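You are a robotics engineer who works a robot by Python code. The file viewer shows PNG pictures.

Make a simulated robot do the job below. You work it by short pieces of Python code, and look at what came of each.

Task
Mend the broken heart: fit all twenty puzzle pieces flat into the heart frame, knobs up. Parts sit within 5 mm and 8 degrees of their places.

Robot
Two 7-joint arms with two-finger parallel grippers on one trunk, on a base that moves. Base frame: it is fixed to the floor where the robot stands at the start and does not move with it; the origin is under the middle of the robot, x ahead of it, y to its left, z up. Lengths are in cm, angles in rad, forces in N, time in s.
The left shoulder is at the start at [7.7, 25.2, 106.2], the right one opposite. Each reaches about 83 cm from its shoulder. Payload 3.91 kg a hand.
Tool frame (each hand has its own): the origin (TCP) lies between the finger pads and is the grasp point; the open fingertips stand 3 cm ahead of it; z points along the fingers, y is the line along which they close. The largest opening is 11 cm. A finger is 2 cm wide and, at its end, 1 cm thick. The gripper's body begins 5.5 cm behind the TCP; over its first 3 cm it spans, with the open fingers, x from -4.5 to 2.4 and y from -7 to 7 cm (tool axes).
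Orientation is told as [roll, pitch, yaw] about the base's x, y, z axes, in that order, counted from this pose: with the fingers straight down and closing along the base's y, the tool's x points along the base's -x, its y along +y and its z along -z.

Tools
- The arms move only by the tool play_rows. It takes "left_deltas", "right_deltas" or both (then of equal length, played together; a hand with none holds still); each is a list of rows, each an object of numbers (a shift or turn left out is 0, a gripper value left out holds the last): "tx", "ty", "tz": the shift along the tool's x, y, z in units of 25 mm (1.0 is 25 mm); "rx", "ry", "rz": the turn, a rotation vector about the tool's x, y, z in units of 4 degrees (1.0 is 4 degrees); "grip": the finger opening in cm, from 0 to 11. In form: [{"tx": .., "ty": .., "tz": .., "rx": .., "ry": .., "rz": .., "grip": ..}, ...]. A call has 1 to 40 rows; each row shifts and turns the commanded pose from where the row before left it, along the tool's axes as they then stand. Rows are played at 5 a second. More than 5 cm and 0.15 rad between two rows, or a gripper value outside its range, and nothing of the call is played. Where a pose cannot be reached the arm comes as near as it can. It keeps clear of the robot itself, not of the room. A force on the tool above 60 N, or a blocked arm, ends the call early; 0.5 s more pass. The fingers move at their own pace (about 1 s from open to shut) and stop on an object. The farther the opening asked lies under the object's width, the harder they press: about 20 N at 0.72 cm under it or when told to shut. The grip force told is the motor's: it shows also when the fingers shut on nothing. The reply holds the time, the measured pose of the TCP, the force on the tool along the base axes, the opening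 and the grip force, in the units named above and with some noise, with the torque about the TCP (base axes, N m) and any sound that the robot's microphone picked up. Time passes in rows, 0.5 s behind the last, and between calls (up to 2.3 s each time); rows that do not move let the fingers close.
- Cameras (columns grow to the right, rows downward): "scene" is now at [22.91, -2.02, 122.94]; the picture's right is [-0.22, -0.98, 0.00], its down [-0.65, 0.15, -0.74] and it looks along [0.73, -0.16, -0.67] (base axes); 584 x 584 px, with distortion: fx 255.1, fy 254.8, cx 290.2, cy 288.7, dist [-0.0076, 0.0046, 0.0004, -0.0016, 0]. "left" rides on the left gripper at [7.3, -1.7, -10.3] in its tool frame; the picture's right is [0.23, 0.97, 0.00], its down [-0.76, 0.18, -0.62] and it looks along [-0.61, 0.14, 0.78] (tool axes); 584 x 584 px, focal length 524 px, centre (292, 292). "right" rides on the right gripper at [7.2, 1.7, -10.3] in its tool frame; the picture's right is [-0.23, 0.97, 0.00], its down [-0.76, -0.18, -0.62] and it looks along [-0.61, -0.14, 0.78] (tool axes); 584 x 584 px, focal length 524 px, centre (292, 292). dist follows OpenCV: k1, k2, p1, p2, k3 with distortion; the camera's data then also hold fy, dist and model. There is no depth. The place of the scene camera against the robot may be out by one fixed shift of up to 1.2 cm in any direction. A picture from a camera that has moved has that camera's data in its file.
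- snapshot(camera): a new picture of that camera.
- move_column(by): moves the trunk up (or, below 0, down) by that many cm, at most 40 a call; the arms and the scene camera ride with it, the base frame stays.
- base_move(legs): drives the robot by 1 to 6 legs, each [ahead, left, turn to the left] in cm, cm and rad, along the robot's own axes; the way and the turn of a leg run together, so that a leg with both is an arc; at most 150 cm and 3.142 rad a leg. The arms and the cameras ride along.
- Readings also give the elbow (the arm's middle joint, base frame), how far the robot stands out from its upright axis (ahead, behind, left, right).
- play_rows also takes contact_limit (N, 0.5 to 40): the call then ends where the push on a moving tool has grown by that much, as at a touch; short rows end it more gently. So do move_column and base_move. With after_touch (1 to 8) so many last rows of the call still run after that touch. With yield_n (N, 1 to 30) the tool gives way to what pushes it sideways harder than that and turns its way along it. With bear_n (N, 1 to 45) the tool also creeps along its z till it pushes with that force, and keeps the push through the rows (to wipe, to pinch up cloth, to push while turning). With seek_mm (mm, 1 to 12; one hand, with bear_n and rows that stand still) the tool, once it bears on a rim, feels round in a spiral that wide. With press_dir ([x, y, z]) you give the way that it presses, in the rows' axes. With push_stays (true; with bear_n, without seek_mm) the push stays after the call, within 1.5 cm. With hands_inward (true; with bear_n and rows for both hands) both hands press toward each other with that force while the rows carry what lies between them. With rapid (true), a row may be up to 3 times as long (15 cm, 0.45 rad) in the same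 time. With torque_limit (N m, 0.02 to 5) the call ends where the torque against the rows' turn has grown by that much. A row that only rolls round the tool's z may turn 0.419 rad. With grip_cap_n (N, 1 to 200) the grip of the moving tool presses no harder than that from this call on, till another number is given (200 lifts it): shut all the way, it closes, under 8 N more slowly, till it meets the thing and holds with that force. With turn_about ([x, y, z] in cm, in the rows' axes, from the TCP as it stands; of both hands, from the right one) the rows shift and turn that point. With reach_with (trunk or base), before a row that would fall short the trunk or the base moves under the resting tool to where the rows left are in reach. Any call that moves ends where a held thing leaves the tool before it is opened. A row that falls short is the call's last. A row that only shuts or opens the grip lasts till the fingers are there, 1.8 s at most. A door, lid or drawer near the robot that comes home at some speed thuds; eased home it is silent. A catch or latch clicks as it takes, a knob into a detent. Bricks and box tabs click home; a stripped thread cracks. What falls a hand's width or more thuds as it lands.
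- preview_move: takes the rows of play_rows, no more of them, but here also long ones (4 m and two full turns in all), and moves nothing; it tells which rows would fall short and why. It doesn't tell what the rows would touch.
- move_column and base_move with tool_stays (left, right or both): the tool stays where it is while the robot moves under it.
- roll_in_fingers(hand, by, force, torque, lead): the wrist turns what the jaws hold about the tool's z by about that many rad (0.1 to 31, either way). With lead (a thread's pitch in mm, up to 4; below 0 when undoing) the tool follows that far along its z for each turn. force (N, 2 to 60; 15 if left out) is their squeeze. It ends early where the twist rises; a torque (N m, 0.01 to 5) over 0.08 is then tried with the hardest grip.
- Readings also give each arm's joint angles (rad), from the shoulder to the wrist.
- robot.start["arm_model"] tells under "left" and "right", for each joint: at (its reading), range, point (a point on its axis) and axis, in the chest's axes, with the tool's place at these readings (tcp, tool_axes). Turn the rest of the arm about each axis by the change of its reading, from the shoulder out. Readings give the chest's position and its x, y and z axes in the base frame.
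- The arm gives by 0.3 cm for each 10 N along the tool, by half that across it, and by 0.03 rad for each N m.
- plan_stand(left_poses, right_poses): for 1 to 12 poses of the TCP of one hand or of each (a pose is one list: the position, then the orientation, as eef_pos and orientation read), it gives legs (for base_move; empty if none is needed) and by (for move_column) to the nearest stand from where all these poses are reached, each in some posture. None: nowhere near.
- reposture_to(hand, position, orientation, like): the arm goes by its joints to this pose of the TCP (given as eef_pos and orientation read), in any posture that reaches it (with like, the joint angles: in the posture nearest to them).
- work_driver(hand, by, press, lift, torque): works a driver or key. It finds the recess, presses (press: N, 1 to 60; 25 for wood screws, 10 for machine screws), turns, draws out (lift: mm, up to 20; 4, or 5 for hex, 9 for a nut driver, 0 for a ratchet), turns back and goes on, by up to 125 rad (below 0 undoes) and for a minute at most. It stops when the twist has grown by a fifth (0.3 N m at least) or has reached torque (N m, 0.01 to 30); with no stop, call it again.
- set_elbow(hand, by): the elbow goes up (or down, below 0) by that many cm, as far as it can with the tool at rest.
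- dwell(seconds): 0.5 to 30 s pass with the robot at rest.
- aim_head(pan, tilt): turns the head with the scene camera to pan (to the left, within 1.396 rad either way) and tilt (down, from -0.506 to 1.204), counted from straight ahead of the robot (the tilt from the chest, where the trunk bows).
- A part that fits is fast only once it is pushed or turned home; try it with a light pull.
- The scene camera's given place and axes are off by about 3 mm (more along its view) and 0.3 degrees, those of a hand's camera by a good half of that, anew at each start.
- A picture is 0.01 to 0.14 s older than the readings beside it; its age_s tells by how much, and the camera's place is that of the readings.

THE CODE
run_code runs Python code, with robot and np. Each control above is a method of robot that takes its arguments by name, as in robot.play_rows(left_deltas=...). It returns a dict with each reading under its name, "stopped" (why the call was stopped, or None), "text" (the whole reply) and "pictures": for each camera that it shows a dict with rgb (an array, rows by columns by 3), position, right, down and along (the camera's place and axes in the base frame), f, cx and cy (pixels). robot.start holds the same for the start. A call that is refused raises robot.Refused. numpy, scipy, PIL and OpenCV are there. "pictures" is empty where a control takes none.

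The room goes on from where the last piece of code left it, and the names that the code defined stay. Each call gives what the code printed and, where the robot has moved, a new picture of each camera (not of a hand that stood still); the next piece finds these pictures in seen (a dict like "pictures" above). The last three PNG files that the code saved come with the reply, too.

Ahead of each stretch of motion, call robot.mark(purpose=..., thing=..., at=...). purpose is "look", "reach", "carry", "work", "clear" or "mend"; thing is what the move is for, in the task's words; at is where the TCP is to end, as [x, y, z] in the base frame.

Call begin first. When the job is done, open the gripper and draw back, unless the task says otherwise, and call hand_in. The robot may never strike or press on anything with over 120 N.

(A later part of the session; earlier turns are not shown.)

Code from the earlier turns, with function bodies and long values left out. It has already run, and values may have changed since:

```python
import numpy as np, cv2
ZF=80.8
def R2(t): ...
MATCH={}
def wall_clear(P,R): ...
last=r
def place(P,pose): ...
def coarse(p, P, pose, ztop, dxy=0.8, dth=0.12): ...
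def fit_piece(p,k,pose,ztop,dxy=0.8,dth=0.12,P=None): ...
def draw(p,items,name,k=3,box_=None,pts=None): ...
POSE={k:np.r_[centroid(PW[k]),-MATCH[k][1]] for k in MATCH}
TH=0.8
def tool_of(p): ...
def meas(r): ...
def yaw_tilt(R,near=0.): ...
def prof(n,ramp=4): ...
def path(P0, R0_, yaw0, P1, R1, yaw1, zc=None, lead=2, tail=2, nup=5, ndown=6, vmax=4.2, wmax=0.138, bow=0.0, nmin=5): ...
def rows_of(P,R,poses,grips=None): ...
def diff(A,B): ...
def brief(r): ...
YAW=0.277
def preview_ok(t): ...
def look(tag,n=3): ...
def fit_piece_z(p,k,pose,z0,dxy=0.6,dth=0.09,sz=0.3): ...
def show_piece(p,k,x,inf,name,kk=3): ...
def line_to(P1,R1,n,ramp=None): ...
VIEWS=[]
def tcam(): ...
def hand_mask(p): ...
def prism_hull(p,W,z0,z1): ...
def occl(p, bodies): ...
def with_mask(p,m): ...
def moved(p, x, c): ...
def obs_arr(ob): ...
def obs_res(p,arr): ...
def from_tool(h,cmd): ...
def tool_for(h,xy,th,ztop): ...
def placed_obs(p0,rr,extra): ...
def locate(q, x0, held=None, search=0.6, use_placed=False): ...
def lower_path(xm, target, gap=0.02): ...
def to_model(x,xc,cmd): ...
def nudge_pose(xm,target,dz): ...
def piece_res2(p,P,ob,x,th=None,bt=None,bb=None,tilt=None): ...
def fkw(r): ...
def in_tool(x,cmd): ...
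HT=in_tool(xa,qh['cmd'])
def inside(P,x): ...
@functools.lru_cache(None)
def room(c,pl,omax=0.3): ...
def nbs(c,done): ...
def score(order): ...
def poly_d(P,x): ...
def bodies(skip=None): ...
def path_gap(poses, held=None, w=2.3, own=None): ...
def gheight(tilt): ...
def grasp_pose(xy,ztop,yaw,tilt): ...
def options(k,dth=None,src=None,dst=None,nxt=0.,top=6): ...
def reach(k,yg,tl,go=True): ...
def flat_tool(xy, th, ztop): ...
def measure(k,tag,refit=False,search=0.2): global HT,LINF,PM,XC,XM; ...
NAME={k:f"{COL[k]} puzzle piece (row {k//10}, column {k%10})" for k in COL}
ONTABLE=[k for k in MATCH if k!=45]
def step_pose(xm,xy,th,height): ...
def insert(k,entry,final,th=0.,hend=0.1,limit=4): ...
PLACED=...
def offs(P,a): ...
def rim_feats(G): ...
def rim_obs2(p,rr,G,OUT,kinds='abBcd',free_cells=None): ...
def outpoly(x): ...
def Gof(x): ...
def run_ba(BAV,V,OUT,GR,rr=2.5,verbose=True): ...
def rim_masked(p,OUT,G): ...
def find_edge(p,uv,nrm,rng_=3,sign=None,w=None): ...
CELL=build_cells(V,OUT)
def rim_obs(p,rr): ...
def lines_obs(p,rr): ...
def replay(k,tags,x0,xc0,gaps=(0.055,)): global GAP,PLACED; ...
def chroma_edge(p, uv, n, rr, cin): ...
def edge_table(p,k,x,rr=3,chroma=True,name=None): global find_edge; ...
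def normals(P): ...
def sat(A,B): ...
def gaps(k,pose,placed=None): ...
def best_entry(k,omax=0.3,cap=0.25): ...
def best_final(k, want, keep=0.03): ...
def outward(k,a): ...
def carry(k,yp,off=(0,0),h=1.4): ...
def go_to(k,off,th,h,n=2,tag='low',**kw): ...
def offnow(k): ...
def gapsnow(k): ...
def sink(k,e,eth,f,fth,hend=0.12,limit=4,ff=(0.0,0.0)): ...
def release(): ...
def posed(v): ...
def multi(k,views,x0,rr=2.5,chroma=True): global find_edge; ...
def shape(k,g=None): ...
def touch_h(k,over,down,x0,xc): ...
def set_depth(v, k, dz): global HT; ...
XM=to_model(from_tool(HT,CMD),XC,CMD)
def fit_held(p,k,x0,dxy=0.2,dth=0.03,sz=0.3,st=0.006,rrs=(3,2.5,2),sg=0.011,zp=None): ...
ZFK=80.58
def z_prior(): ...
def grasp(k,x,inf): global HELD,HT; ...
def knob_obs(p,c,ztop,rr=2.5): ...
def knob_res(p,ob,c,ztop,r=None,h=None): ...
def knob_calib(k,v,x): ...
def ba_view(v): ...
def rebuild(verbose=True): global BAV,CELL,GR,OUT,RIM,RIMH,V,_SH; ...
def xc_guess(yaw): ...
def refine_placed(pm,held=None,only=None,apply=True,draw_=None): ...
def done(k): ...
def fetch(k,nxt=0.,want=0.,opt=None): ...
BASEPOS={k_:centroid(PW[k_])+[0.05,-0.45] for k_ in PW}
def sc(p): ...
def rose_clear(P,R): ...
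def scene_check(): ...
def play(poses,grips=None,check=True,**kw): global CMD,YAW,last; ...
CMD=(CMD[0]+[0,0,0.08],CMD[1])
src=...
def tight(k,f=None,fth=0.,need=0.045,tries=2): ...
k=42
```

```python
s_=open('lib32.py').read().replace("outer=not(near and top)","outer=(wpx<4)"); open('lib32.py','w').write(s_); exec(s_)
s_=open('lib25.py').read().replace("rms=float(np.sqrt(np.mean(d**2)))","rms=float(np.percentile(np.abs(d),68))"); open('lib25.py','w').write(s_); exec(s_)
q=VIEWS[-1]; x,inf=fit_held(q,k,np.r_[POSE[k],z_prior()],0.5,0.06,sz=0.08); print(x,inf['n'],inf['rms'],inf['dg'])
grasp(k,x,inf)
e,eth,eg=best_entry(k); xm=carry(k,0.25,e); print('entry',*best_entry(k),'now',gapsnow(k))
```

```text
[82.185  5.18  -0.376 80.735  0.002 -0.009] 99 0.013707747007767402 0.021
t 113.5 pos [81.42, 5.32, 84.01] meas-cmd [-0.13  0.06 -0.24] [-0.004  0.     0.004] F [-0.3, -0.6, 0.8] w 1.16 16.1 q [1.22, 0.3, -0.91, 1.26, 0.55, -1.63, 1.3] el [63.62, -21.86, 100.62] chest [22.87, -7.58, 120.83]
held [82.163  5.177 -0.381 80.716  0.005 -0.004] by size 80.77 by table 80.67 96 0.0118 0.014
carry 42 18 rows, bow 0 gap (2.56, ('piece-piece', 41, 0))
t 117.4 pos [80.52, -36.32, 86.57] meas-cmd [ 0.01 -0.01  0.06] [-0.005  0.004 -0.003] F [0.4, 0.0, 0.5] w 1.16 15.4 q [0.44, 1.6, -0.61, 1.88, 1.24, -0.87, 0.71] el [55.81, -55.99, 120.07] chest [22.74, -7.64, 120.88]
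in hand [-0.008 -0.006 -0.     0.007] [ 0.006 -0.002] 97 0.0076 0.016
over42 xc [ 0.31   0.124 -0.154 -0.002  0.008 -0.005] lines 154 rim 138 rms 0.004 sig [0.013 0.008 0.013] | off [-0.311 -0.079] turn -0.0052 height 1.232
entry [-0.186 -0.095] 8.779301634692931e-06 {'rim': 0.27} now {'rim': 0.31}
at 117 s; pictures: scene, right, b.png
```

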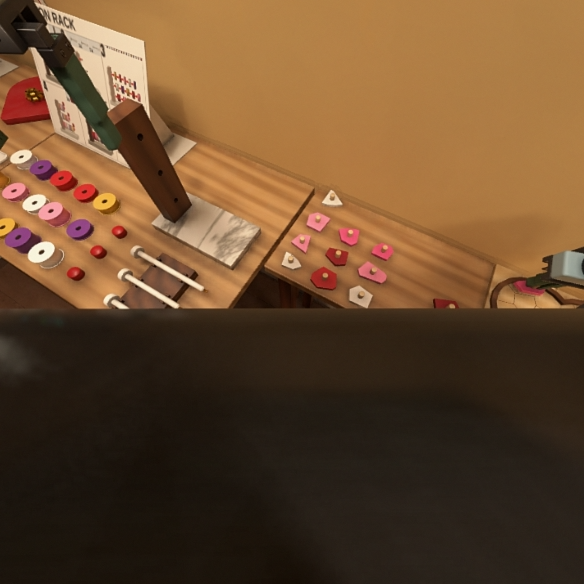

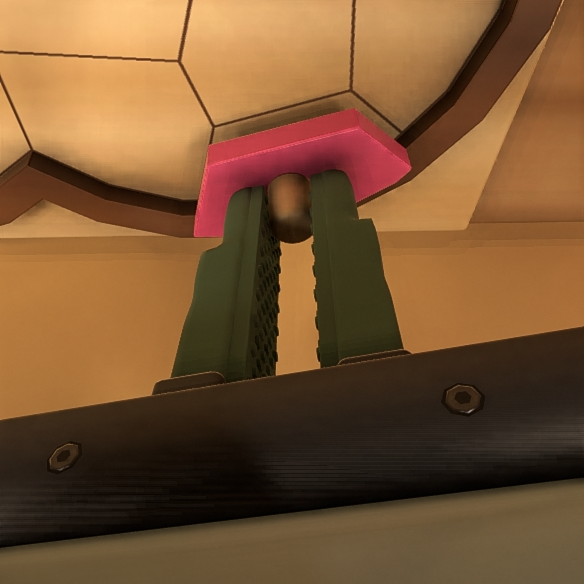

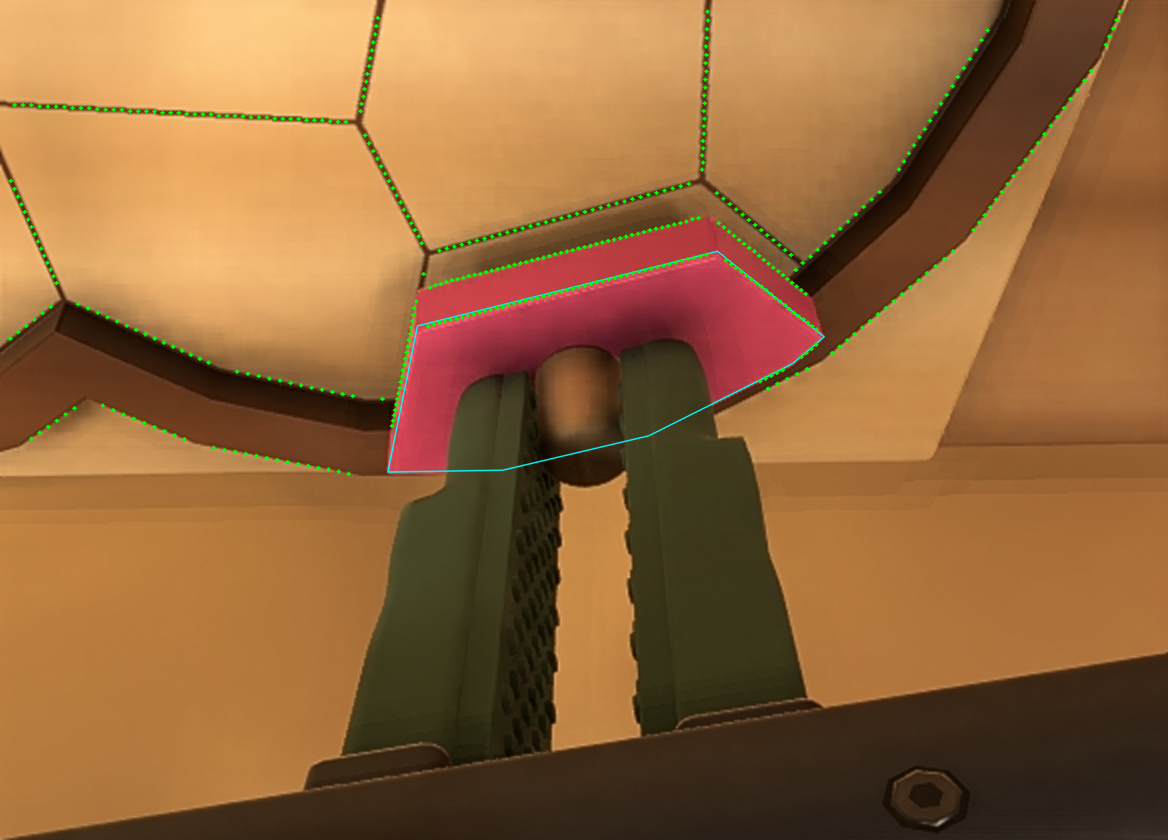

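```python
src=r'''
def finish(k,a=0.05,e=None,tol=0.085,want=None):
    e0,eth,eg=best_entry(k); e=e0 if e is None else np.array(e)
    f,fth,fg=best_final(k,outward(k,a) if want is None else np.array(want)); sink(k,e,eth,f,fth,hend=0.13); print('  final wanted',f,fg,'now',gapsnow(k))
    h=XM[3]-TH-ZF
    if h>0.5: print('NOT IN'); return False
    if np.linalg.norm(offnow(k)-f)>tol or h>0.25:
        if abs(last['right_contact_force'][2])<2: go_to(k,f,fth,min(max(h,0.11),0.14),2,'set'); print('  nudged',gapsnow(k))
    refine_placed(PM,(k,XM)); return True
'''
open('lib34.py','w').write(src); exec(src)
finish(k)
```

```text
t 119.0 pos [80.89, -36.07, 85.29] meas-cmd [ 0.03  0.14 -0.12] [-0.006  0.007  0.001] F [-0.3, -0.3, 0.2] w 1.16 15.6 q [0.44, 1.55, -0.6, 1.85, 1.21, -0.89, 0.69] el [55.72, -55.81, 118.02] chest [22.73, -7.65, 120.88]
down42 xc [ 0.342  0.251 -0.247 -0.003  0.008 -0.002] lines 112 rim 140 rms 0.0043 sig [0.018 0.007 0.015] | off [0.074 0.154] turn 0.0030 height 0.037
  final wanted [0.042 0.028] {'rim': 0.03} now {'rim': -0.08}
t 119.6 pos [80.95, -36.14, 85.51] meas-cmd [0.12 0.2  0.03] [-0.005  0.005  0.004] F [-0.7, 0.0, -1.0] w 1.16 15.1 q [0.44, 1.56, -0.6, 1.85, 1.22, -0.89, 0.69] el [55.82, -55.85, 118.31] chest [22.73, -7.64, 120.88]
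set42 xc [ 0.427  0.311 -0.215 -0.003  0.007  0.001] lines 131 rim 141 rms 0.0039 sig [0.013 0.008 0.013] | off [0.128 0.087] turn 0.0036 height 0.142
  nudged {'rim': -0.07}
at 120 s; pictures: scene, right, b.png
```

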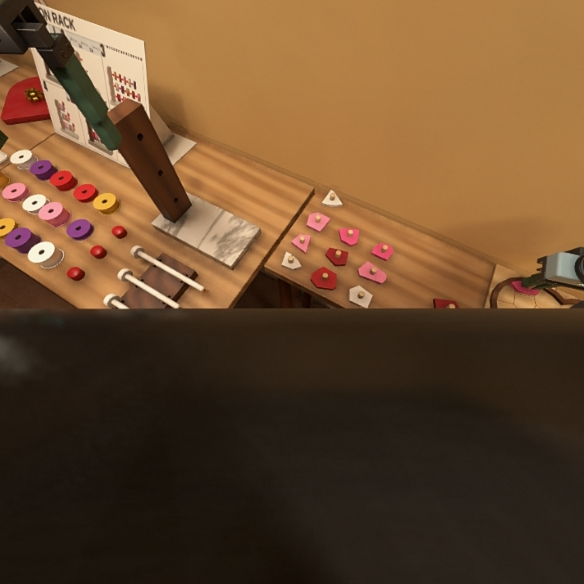

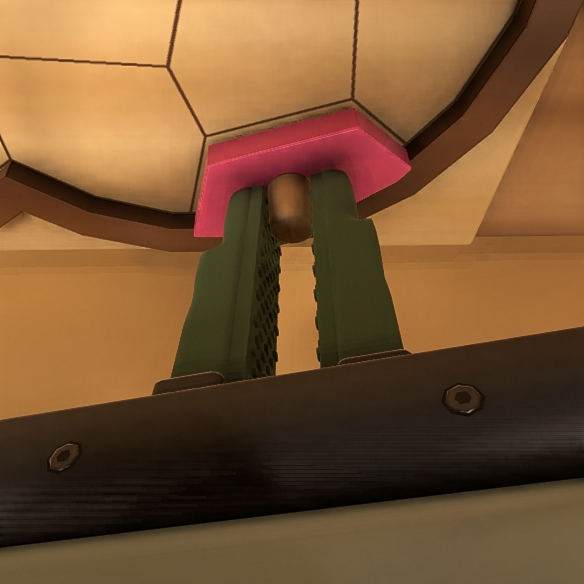

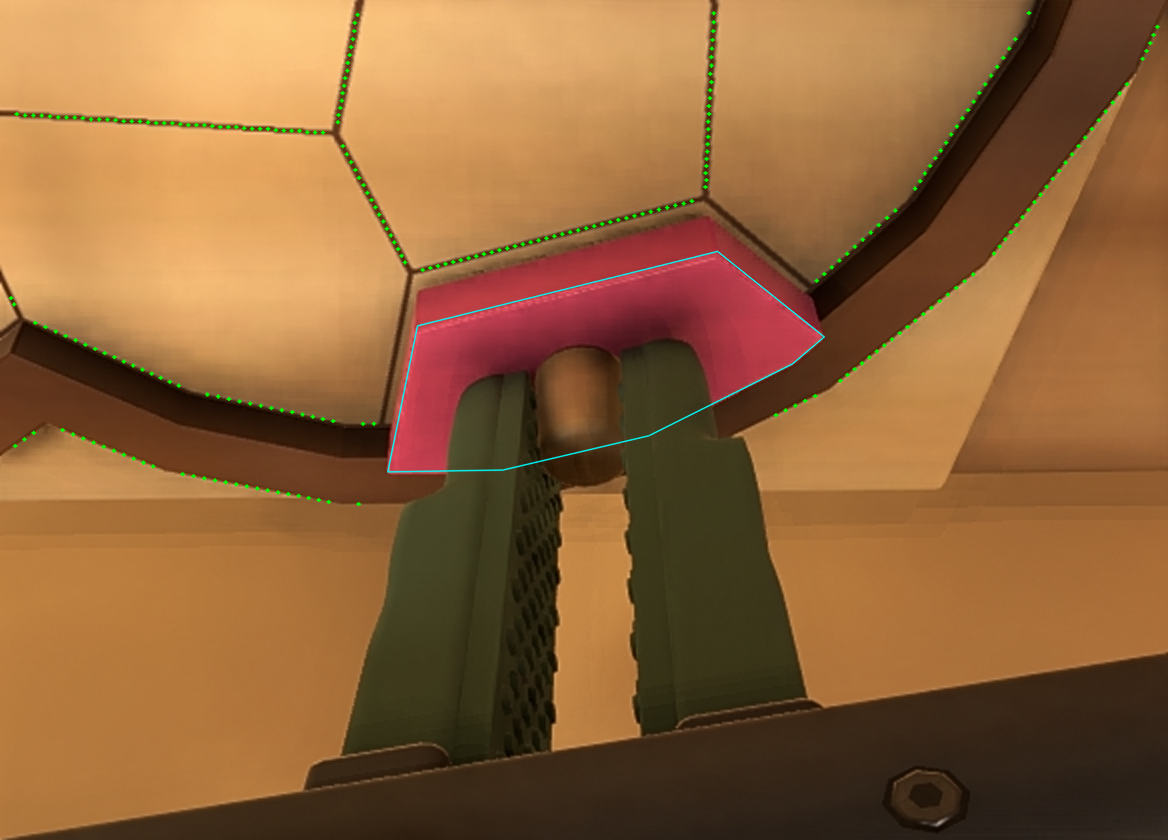

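```python
XM[:2]+=[-0.07,-0.005]; done(42); print(scene_check())
k=41; print(BASEPOS[41],[round(wall_clear(*grasp_pose(BASEPOS[41],80.6,y,t)),1) for y,t in ((0,0.3),(0,0.35),(-0.1,0.35),(0,0.4))])
x,inf=reach(k,0.0,0.35); print(wall_clear(*grasp_pose(x[:2],80.6,0,0.35)))
```

```text
placed 42 in 1 [0.058 0.082] 0.0036 {'rim': -0.01} count 8
{41: (0.83, 0.1), 15: (0.38, 1.5)}
[83.642 14.428] [np.float64(2.4), np.float64(2.8), np.float64(2.2), np.float64(3.3)]
reach 41 20 rows, bow 0 gap (0.55, ('finger-knob', 42, 2))
t 124.2 pos [81.36, 14.68, 87.91] meas-cmd [-0.09  0.25 -0.16] [-0.008  0.002  0.005] F [-0.5, -0.8, 0.2] w 2.27 0.2 q [1.36, 0.06, -0.92, 1.0, 0.45, -1.58, 1.19] el [62.2, -13.48, 103.96] chest [22.74, -7.55, 120.67]
seen [83.929 14.339 -2.744 80.851  0.001 -0.001] expected [83.642 14.428 -2.758] 96 0.0075
2.55232186708713
at 124 s; pictures: scene, right, a.png
```

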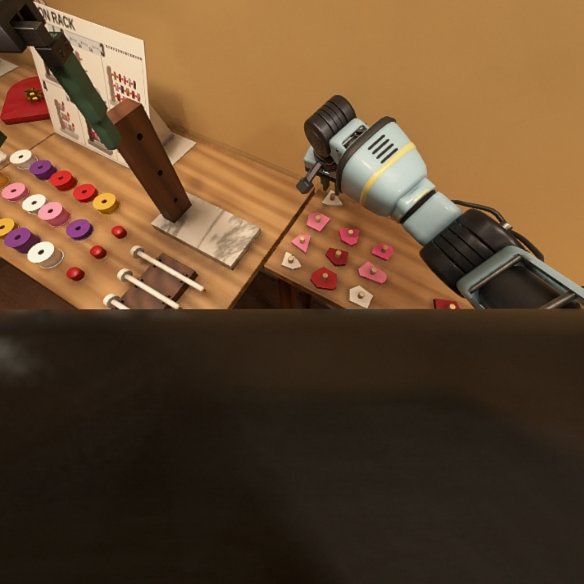

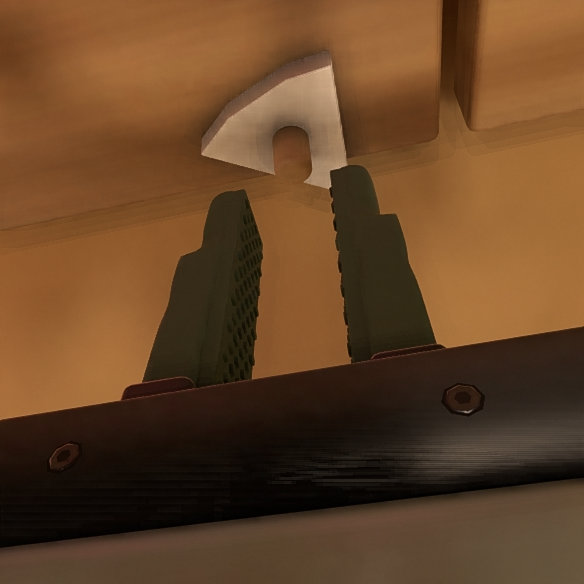

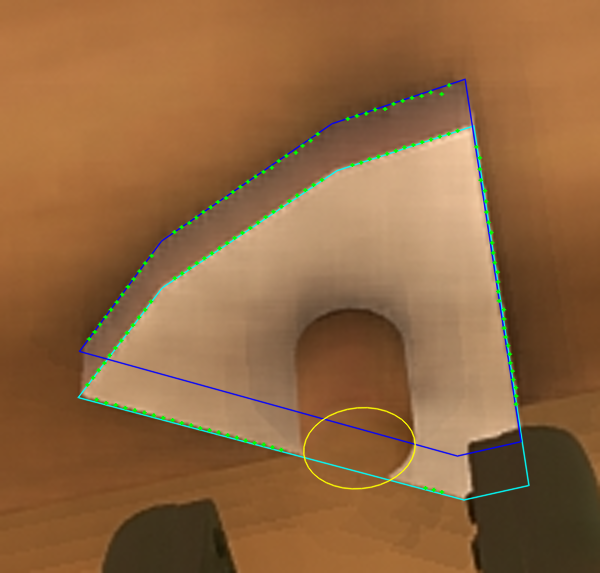

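```python
grasp(k,x,inf)
xh=from_tool(HT,CMD); y1=1.6; spot=np.array([75.0,-21.5]); zt=ZFK+0.1
P1,R1=flat_tool(spot,xh[2]+y1,zt)
ps=path(*CMD,YAW,P1+[0,0,1.4],R1,y1,zc=87.6,lead=1,tail=0,ndown=5,bow=2); ps[-1]=(ps[-1][0]-[0,0,0.3],R1); ps+=[(P1+[0,0,dz],R1) for dz in (0.55,0.18,0)]
print(len(ps),path_gap(ps,k,1.2),min(wall_clear(*p) for p in ps),max(place(shape(k),from_tool(HT,p)[:3])[:,0].max() for p in ps))
robot.mark(purpose="carry",thing=NAME[k]+", set down to grip it anew (the wall leaves no room for the whole turn)",at=P1.round(1).tolist())
r=play(ps); brief(r); print(z_prior(),zt)
```

```text
t 125.8 pos [83.04, 14.57, 84.25] meas-cmd [-0.07  0.23 -0.12] [-0.008  0.002  0.005] F [0.2, -0.4, 0.3] w 1.18 16.4 q [1.36, 0.02, -0.92, 0.8, 0.44, -1.43, 1.14] el [61.78, -12.02, 104.05] chest [22.74, -7.55, 120.67]
held [83.691 14.324 -2.746 80.898  0.001 -0.   ] by size 80.94 by table 80.86 96 0.0062 0.008
20 (2.5, ('piece-piece', 25, 17)) 2.55232186708713 86.59607821193845
t 130.2 pos [75.02, -22.21, 84.2] meas-cmd [ 0.02 -0.13  0.05] [-0.001 -0.    -0.002] F [0.8, 0.4, 2.6] w 1.18 16.3 q [0.74, 1.31, -0.79, 1.9, 1.42, -1.01, -0.64] el [58.0, -52.74, 111.01] chest [22.65, -7.6, 120.8]
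80.61655480866875 80.67999999999999
at 130 s; pictures: scene, right
```

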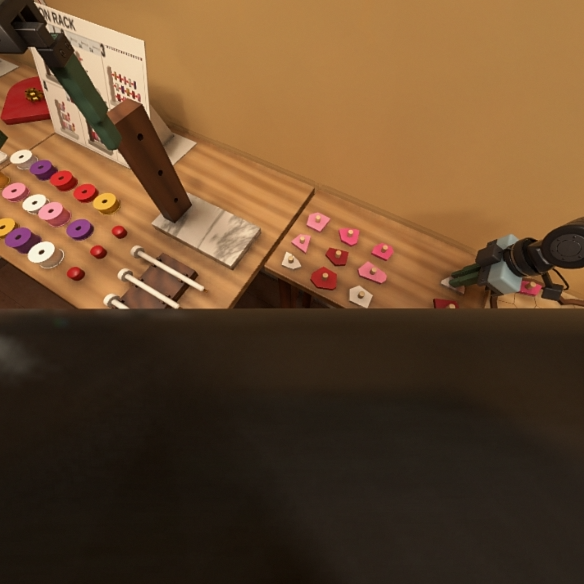

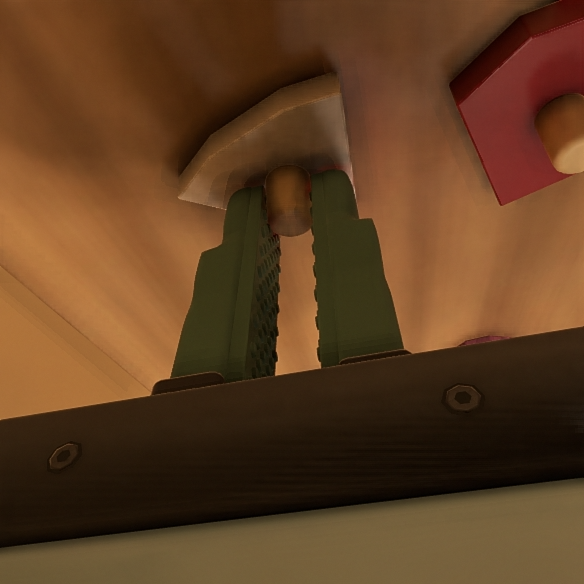

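```python
xh=from_tool(HT,CMD); d=xc_guess(0)[1][2:]; POSE[k]=xh[:3].copy(); BASEPOS[k]=xh[:2]+(R2(YAW)@d-d); ONTABLE.append(k)
print(options(k,nxt=-0.3,top=6)); fetch(k,nxt=-0.3)
```

```text
[(3.66, -1.1, 0.2, 0.05, 3.25), (3.67, -1.05, 0.2, 0.1, 2.96), (3.8, -0.9, 0.3, 0.25, 2.99), (3.82, -0.95, 0.3, 0.2, 3.26), (3.85, -1.0, 0.3, 0.15, 3.54), (3.88, -1.05, 0.3, 0.1, 3.83)]
plan (3.66, -1.1, 0.2, 0.05, 3.25)
reach 41 27 rows, bow 0 gap (0.43, ('finger-knob', 41, 0))
t 136.0 pos [74.68, -20.6, 88.16] meas-cmd [0.14 0.14 0.11] [-0.002  0.002  0.005] F [0.5, 0.9, 0.6] w 2.3 0.1 q [0.88, 1.0, -0.7, 1.99, 0.95, -1.84, 2.33] el [60.95, -45.85, 104.33] chest [22.75, -7.59, 120.67]
seen [ 75.069 -22.219  -1.148  80.47   -0.002  -0.002] expected [ 75.114 -21.875  -1.146] 100 0.0073
t 137.7 pos [75.15, -21.64, 84.09] meas-cmd [0.3  0.15 0.12] [-0.004  0.002 -0.002] F [0.3, -0.2, 0.8] w 1.15 16.0 q [0.81, 0.99, -0.72, 1.93, 0.89, -1.74, 2.3] el [60.19, -46.13, 103.54] chest [22.74, -7.59, 120.66]
held [ 75.021 -22.155  -1.126  80.554  -0.001  -0.002] by size 80.61 by table 80.53 93 0.0047 0.001
carry 41 17 rows, bow 0 gap (1.95, ('piece-knob', 43, 13))
t 141.4 pos [80.82, -49.2, 86.53] meas-cmd [0.14 0.01 0.11] [-0.006 -0.002 -0.002] F [0.0, -0.4, -0.3] w 1.15 16.3 q [0.55, 1.78, -0.92, 1.67, 1.61, -0.69, 0.52] el [54.77, -56.75, 125.16] chest [22.82, -7.54, 120.62]
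in hand [-0.026 -0.001  0.001  0.002] [ 0.001 -0.001] 96 0.0042 -0.001
over41 xc [ 0.563  0.158  0.02  -0.004  0.003 -0.003] lines 103 rim 103 rms 0.0041 sig [0.012 0.013 0.019] | off [-0.032  0.254] turn -0.0018 height 1.423
  cell 5 off [ 0.12 -0.03] 0.003 change [ 0.01 -0.06  0.  ] 40 63 0.012
  cell 6 off [-0.05  0.02] 0.006 change [-0.06 -0.    0.  ] 7 66 0.007
entry [-0.192  0.23 ] -1.7993005486197178e-06 {'rim': 0.19, 5: 0.19} now {'rim': 0.03, 5: 0.28}
at 141 s; pictures: scene, right, a.png, b.png
```

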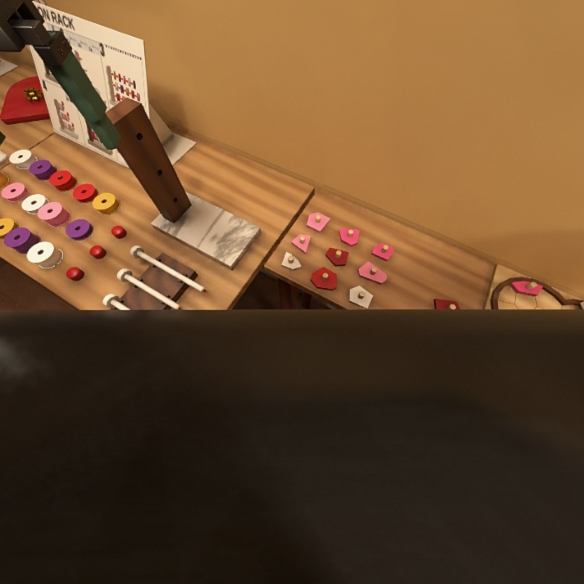

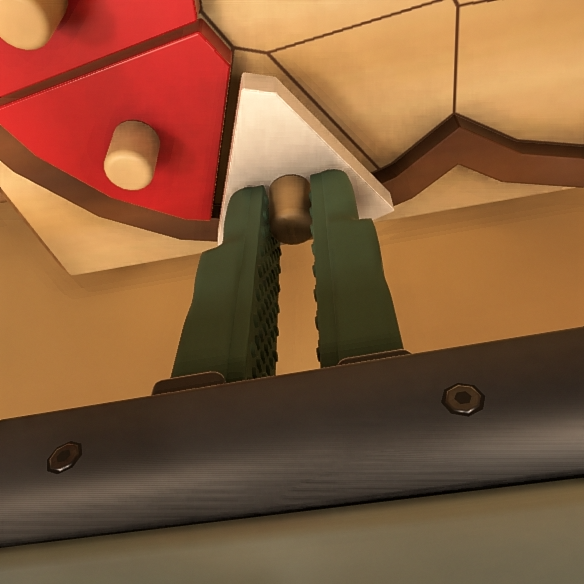

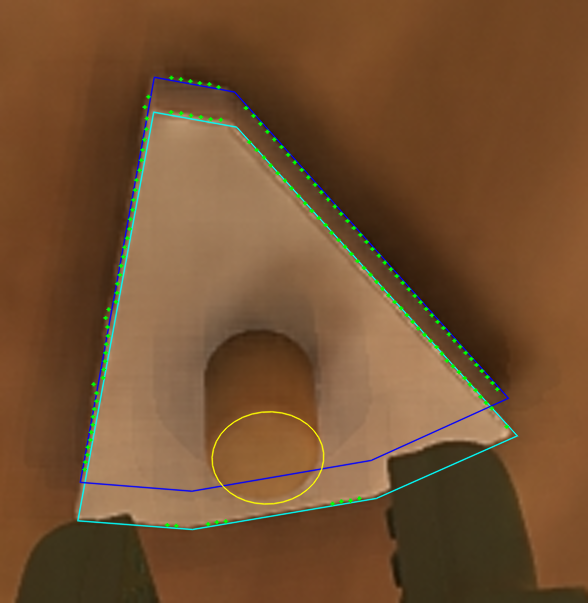

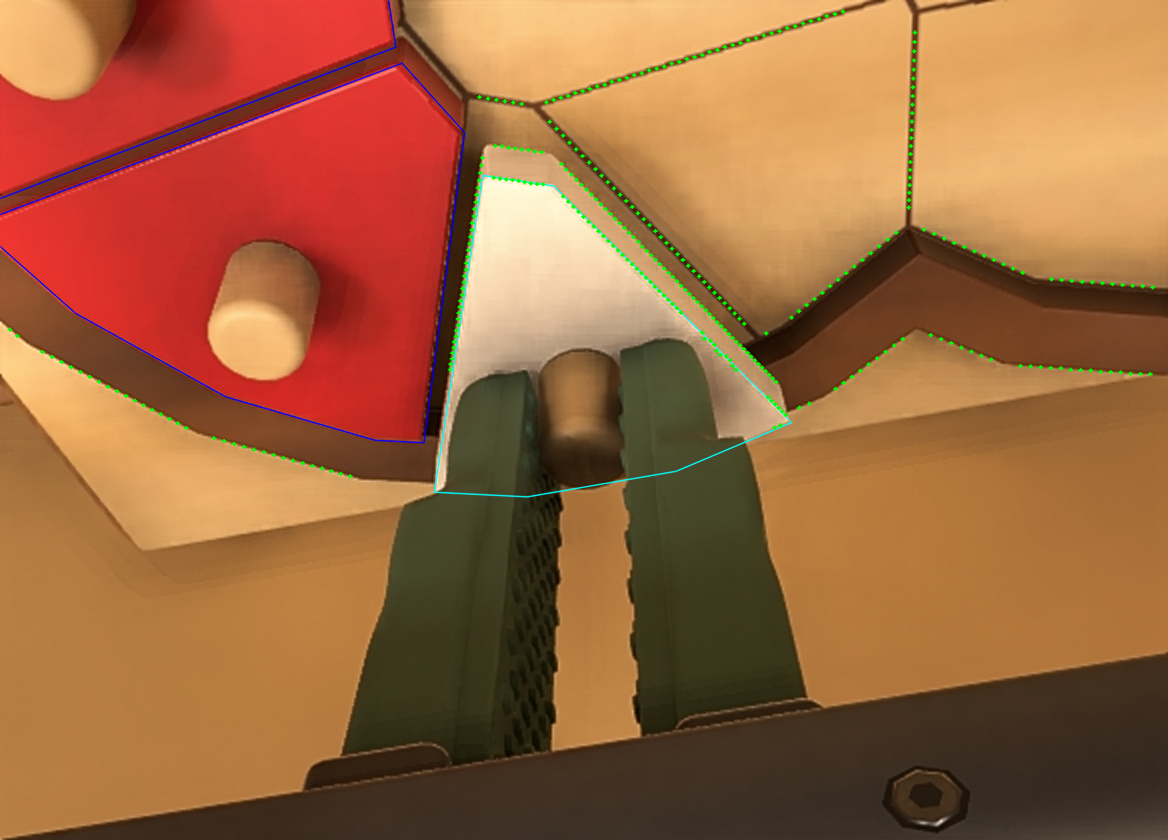

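```python
src=r'''
def encroach(k,pose=None):
    # how far the piece reaches over its outline into cells that are still empty
    c=MATCH[k][0]; P=CELL[c]; W=place(shape(k),XM[:3] if pose is None else pose); N=normals(P); out={}; full={MATCH[a][0] for a in PLACED}
    for i in range(len(P)):
        m=(P[i]+P[(i+1)%len(P)])/2+0.06*N[i]; o=[a for a in CELL if a!=c and inside(CELL[a],m)]
        if o and o[0] not in full and np.linalg.norm(P[i]-P[(i+1)%len(P)])>0.5: out[o[0]]=round(float((W@N[i]).max()-P[i]@N[i]),2)
    return out
def finish(k,a=0.06,e=None,tol=0.035,want=None):
    e0,eth,eg=best_entry(k); e=e0 if e is None else np.array(e)
    f,fth,fg=best_final(k,outward(k,a) if want is None else np.array(want)); sink(k,e,eth,f,fth,hend=0.13); print('  final wanted',f,fg,'now',gapsnow(k),'over',encroach(k))
    h=XM[3]-TH-ZF
    if h>0.5: print('NOT IN'); return False
    if max(list(encroach(k).values())+[0])>tol or h>0.28:
        go_to(k,f,fth,0.14,2,'set'); print('  nudged',gapsnow(k),'over',encroach(k))
    refine_placed(PM,(k,XM)); return True
'''
open('lib34.py','w').write(src); exec(src)
finish(k,want=(0.04,-0.04))
```

```text
t 142.9 pos [80.82, -49.4, 85.29] meas-cmd [0.07 0.1  0.17] [-0.006 -0.004 -0.004] F [-0.1, 0.6, 0.9] w 1.15 16.7 q [0.54, 1.75, -0.92, 1.65, 1.6, -0.67, 0.52] el [54.69, -56.48, 123.77] chest [22.81, -7.53, 120.62]
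down41 xc [ 0.502  0.263 -0.014 -0.004  0.003 -0.005] lines 98 rim 104 rms 0.0045 sig [0.014 0.016 0.021] | off [-0.021  0.066] turn -0.0015 height 0.095
  final wanted [ 0.04 -0.04] {'rim': 0.03, 5: 0.04} now {'rim': 0.08, 5: 0.11} over {3: 0.03, 17: 0.0}
  cell 5 off [ 0.13 -0.04] 0.002 change [ 0.01 -0.01 -0.  ] 40 49 0.013
  cell 6 off [-0.05  0.01] 0.008 change [ 0.01 -0.01  0.  ] 8 67 0.004
at 143 s; pictures: scene, right, b.png
```

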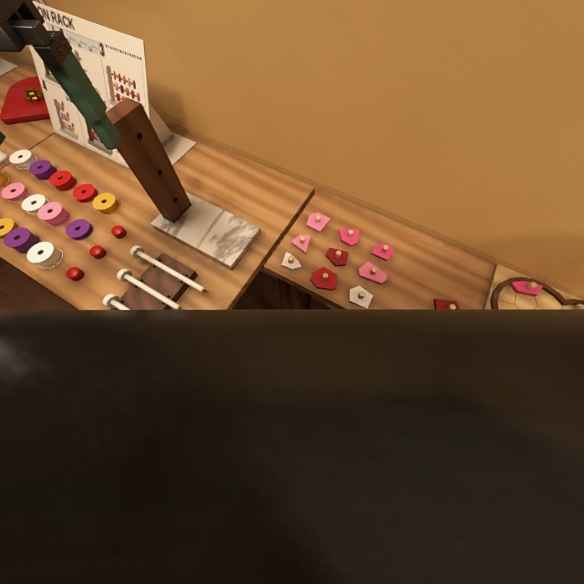

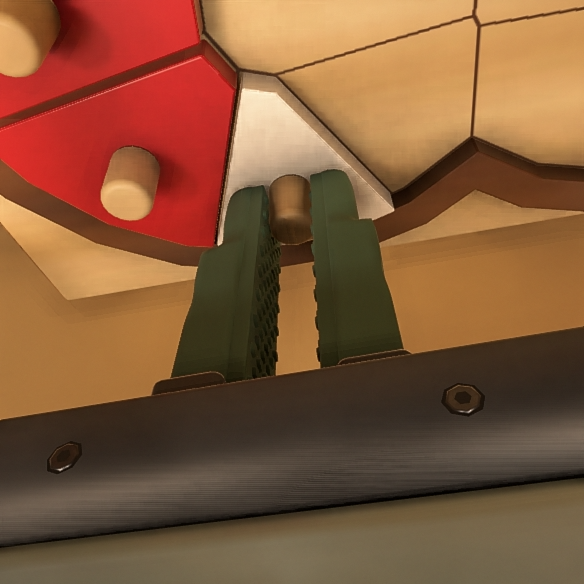

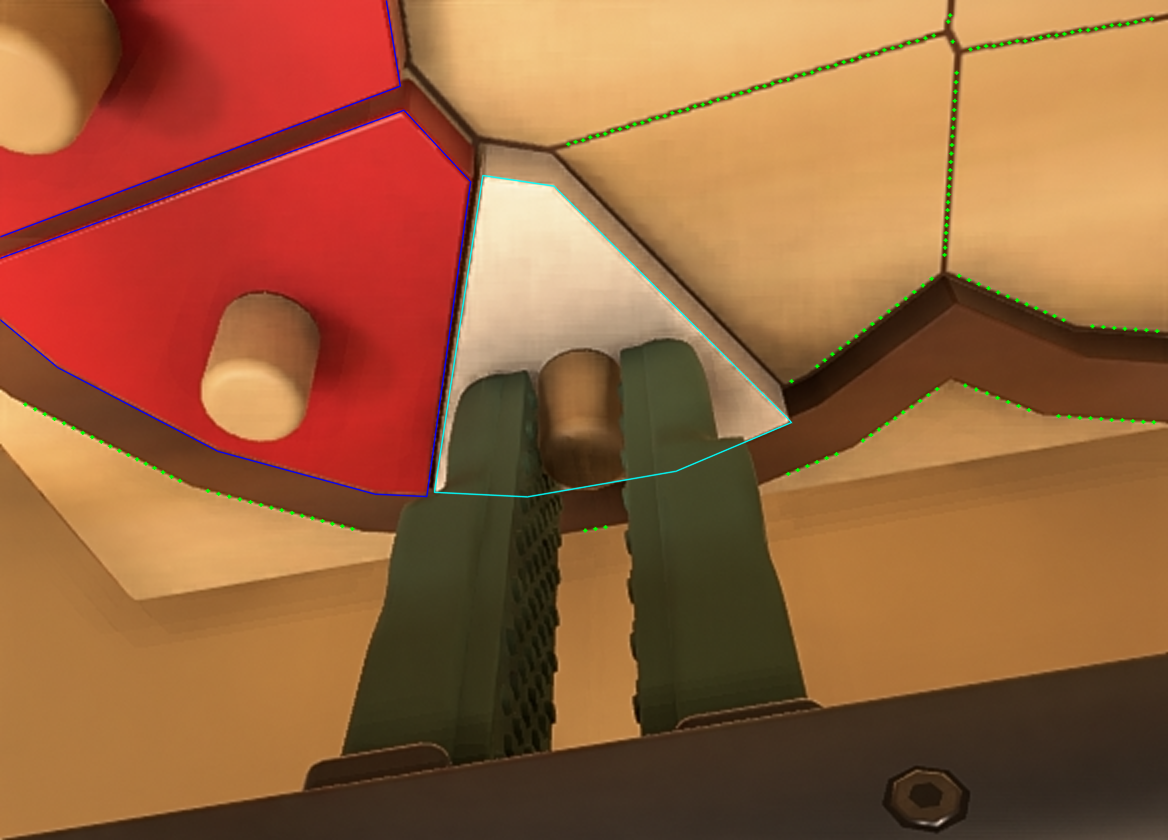

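```python
def nextpiece(prev,k,**kw):
    done(prev); ch=scene_check(); print('scene',ch); assert k not in ch or k in (15,25)
    fetch(k,**kw)
def ready(k):
    ok=LINF['rms']<0.02 and LINF['sig'][:2].max()<0.06 and np.linalg.norm(offnow(k))<0.7 and abs(XM[2])<0.03 and 1.1<XM[3]-TH-ZF<1.8
    if not ok: print('CHECK FIRST')
    return ok
k=11; nextpiece(41,k,nxt=-0.4)
if ready(k): finish(k)
```

```text
placed 41 in 4 [-0.021  0.066] -0.0015 {'rim': 0.08, 5: 0.11} count 9
scene {15: (0.44, 1.2)}
plan (3.05, -0.25, 0.0, 1.3, 3.0)
reach 11 23 rows, bow 0 gap (0.53, ('finger-knob', 41, 0))
t 148.2 pos [60.66, 14.39, 87.76] meas-cmd [-0.06  0.05 -0.19] [-0.006  0.001  0.006] F [-0.4, -0.4, -0.2] w 2.27 0.0 q [1.37, 0.16, -1.26, 1.51, 1.03, -1.73, 1.99] el [63.47, -16.24, 103.86] chest [22.78, -7.66, 120.78]
seen [60.831 14.394 -1.574 80.579 -0.001 -0.   ] expected [60.717 14.344 -1.553] 84 0.006
t 149.8 pos [60.81, 14.37, 83.91] meas-cmd [-0.02 -0.02 -0.07] [-0.005  0.003  0.006] F [0.6, -1.0, 0.0] w 1.17 17.1 q [1.34, 0.16, -1.31, 1.44, 0.99, -1.64, 1.96] el [63.0, -16.27, 102.7] chest [22.79, -7.66, 120.77]
held [60.78  14.393 -1.576 80.552  0.     0.   ] by size 80.67 by table 80.51 72 0.0052 0.007
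carry 11 20 rows, bow 0 gap (2.32, ('piece-knob', 42, 16))
t 154.1 pos [77.32, -32.74, 86.48] meas-cmd [ 0.12 -0.09  0.05] [-0.002  0.003 -0.002] F [-0.3, -0.1, -0.3] w 1.17 17.1 q [1.19, 1.46, -1.24, 1.86, 1.38, -1.22, -0.38] el [58.13, -54.16, 116.86] chest [22.8, -7.68, 120.79]
in hand [-0.014 -0.001 -0.005  0.004] [-0. -0.] 71 0.0102 0.007
over11 xc [ 0.665 -0.074 -0.043  0.001  0.003 -0.004] lines 102 rim 154 rms 0.0095 sig [0.013 0.017 0.014] | off [-0.183 -0.176] turn -0.0080 height 1.359
  cell 1 off [0.08 0.05] 0.004 change [ 0.02 -0.03  0.  ] 40 53 0.008
entry [-0.263 -0.144] 3.219233833335396e-07 {'rim': 0.22, 1: 0.22} now {'rim': 0.24, 1: 0.12}
t 155.4 pos [77.45, -32.44, 85.35] meas-cmd [ 0.04 -0.01  0.15] [-0.003  0.003 -0.001] F [-0.1, 0.0, 0.3] w 1.17 16.3 q [1.17, 1.44, -1.25, 1.84, 1.37, -1.21, -0.39] el [58.65, -53.9, 115.86] chest [22.8, -7.67, 120.79]
down11 xc [ 0.539 -0.006  0.069  0.002  0.002 -0.003] lines 99 rim 144 rms 0.0097 sig [0.009 0.011 0.014] | off [-0.098  0.112] turn 0.0006 height 0.242
  final wanted [0.027 0.043] {'rim': 0.03, 1: 0.11} now {'rim': -0.03, 1: 0.26} over {13: 0.03, 15: -0.16}
  cell 1 off [0.08 0.05] 0.003 change [ 0. -0. -0.] 39 46 0.007
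at 155 s; pictures: scene, right, a.png, b.png
```

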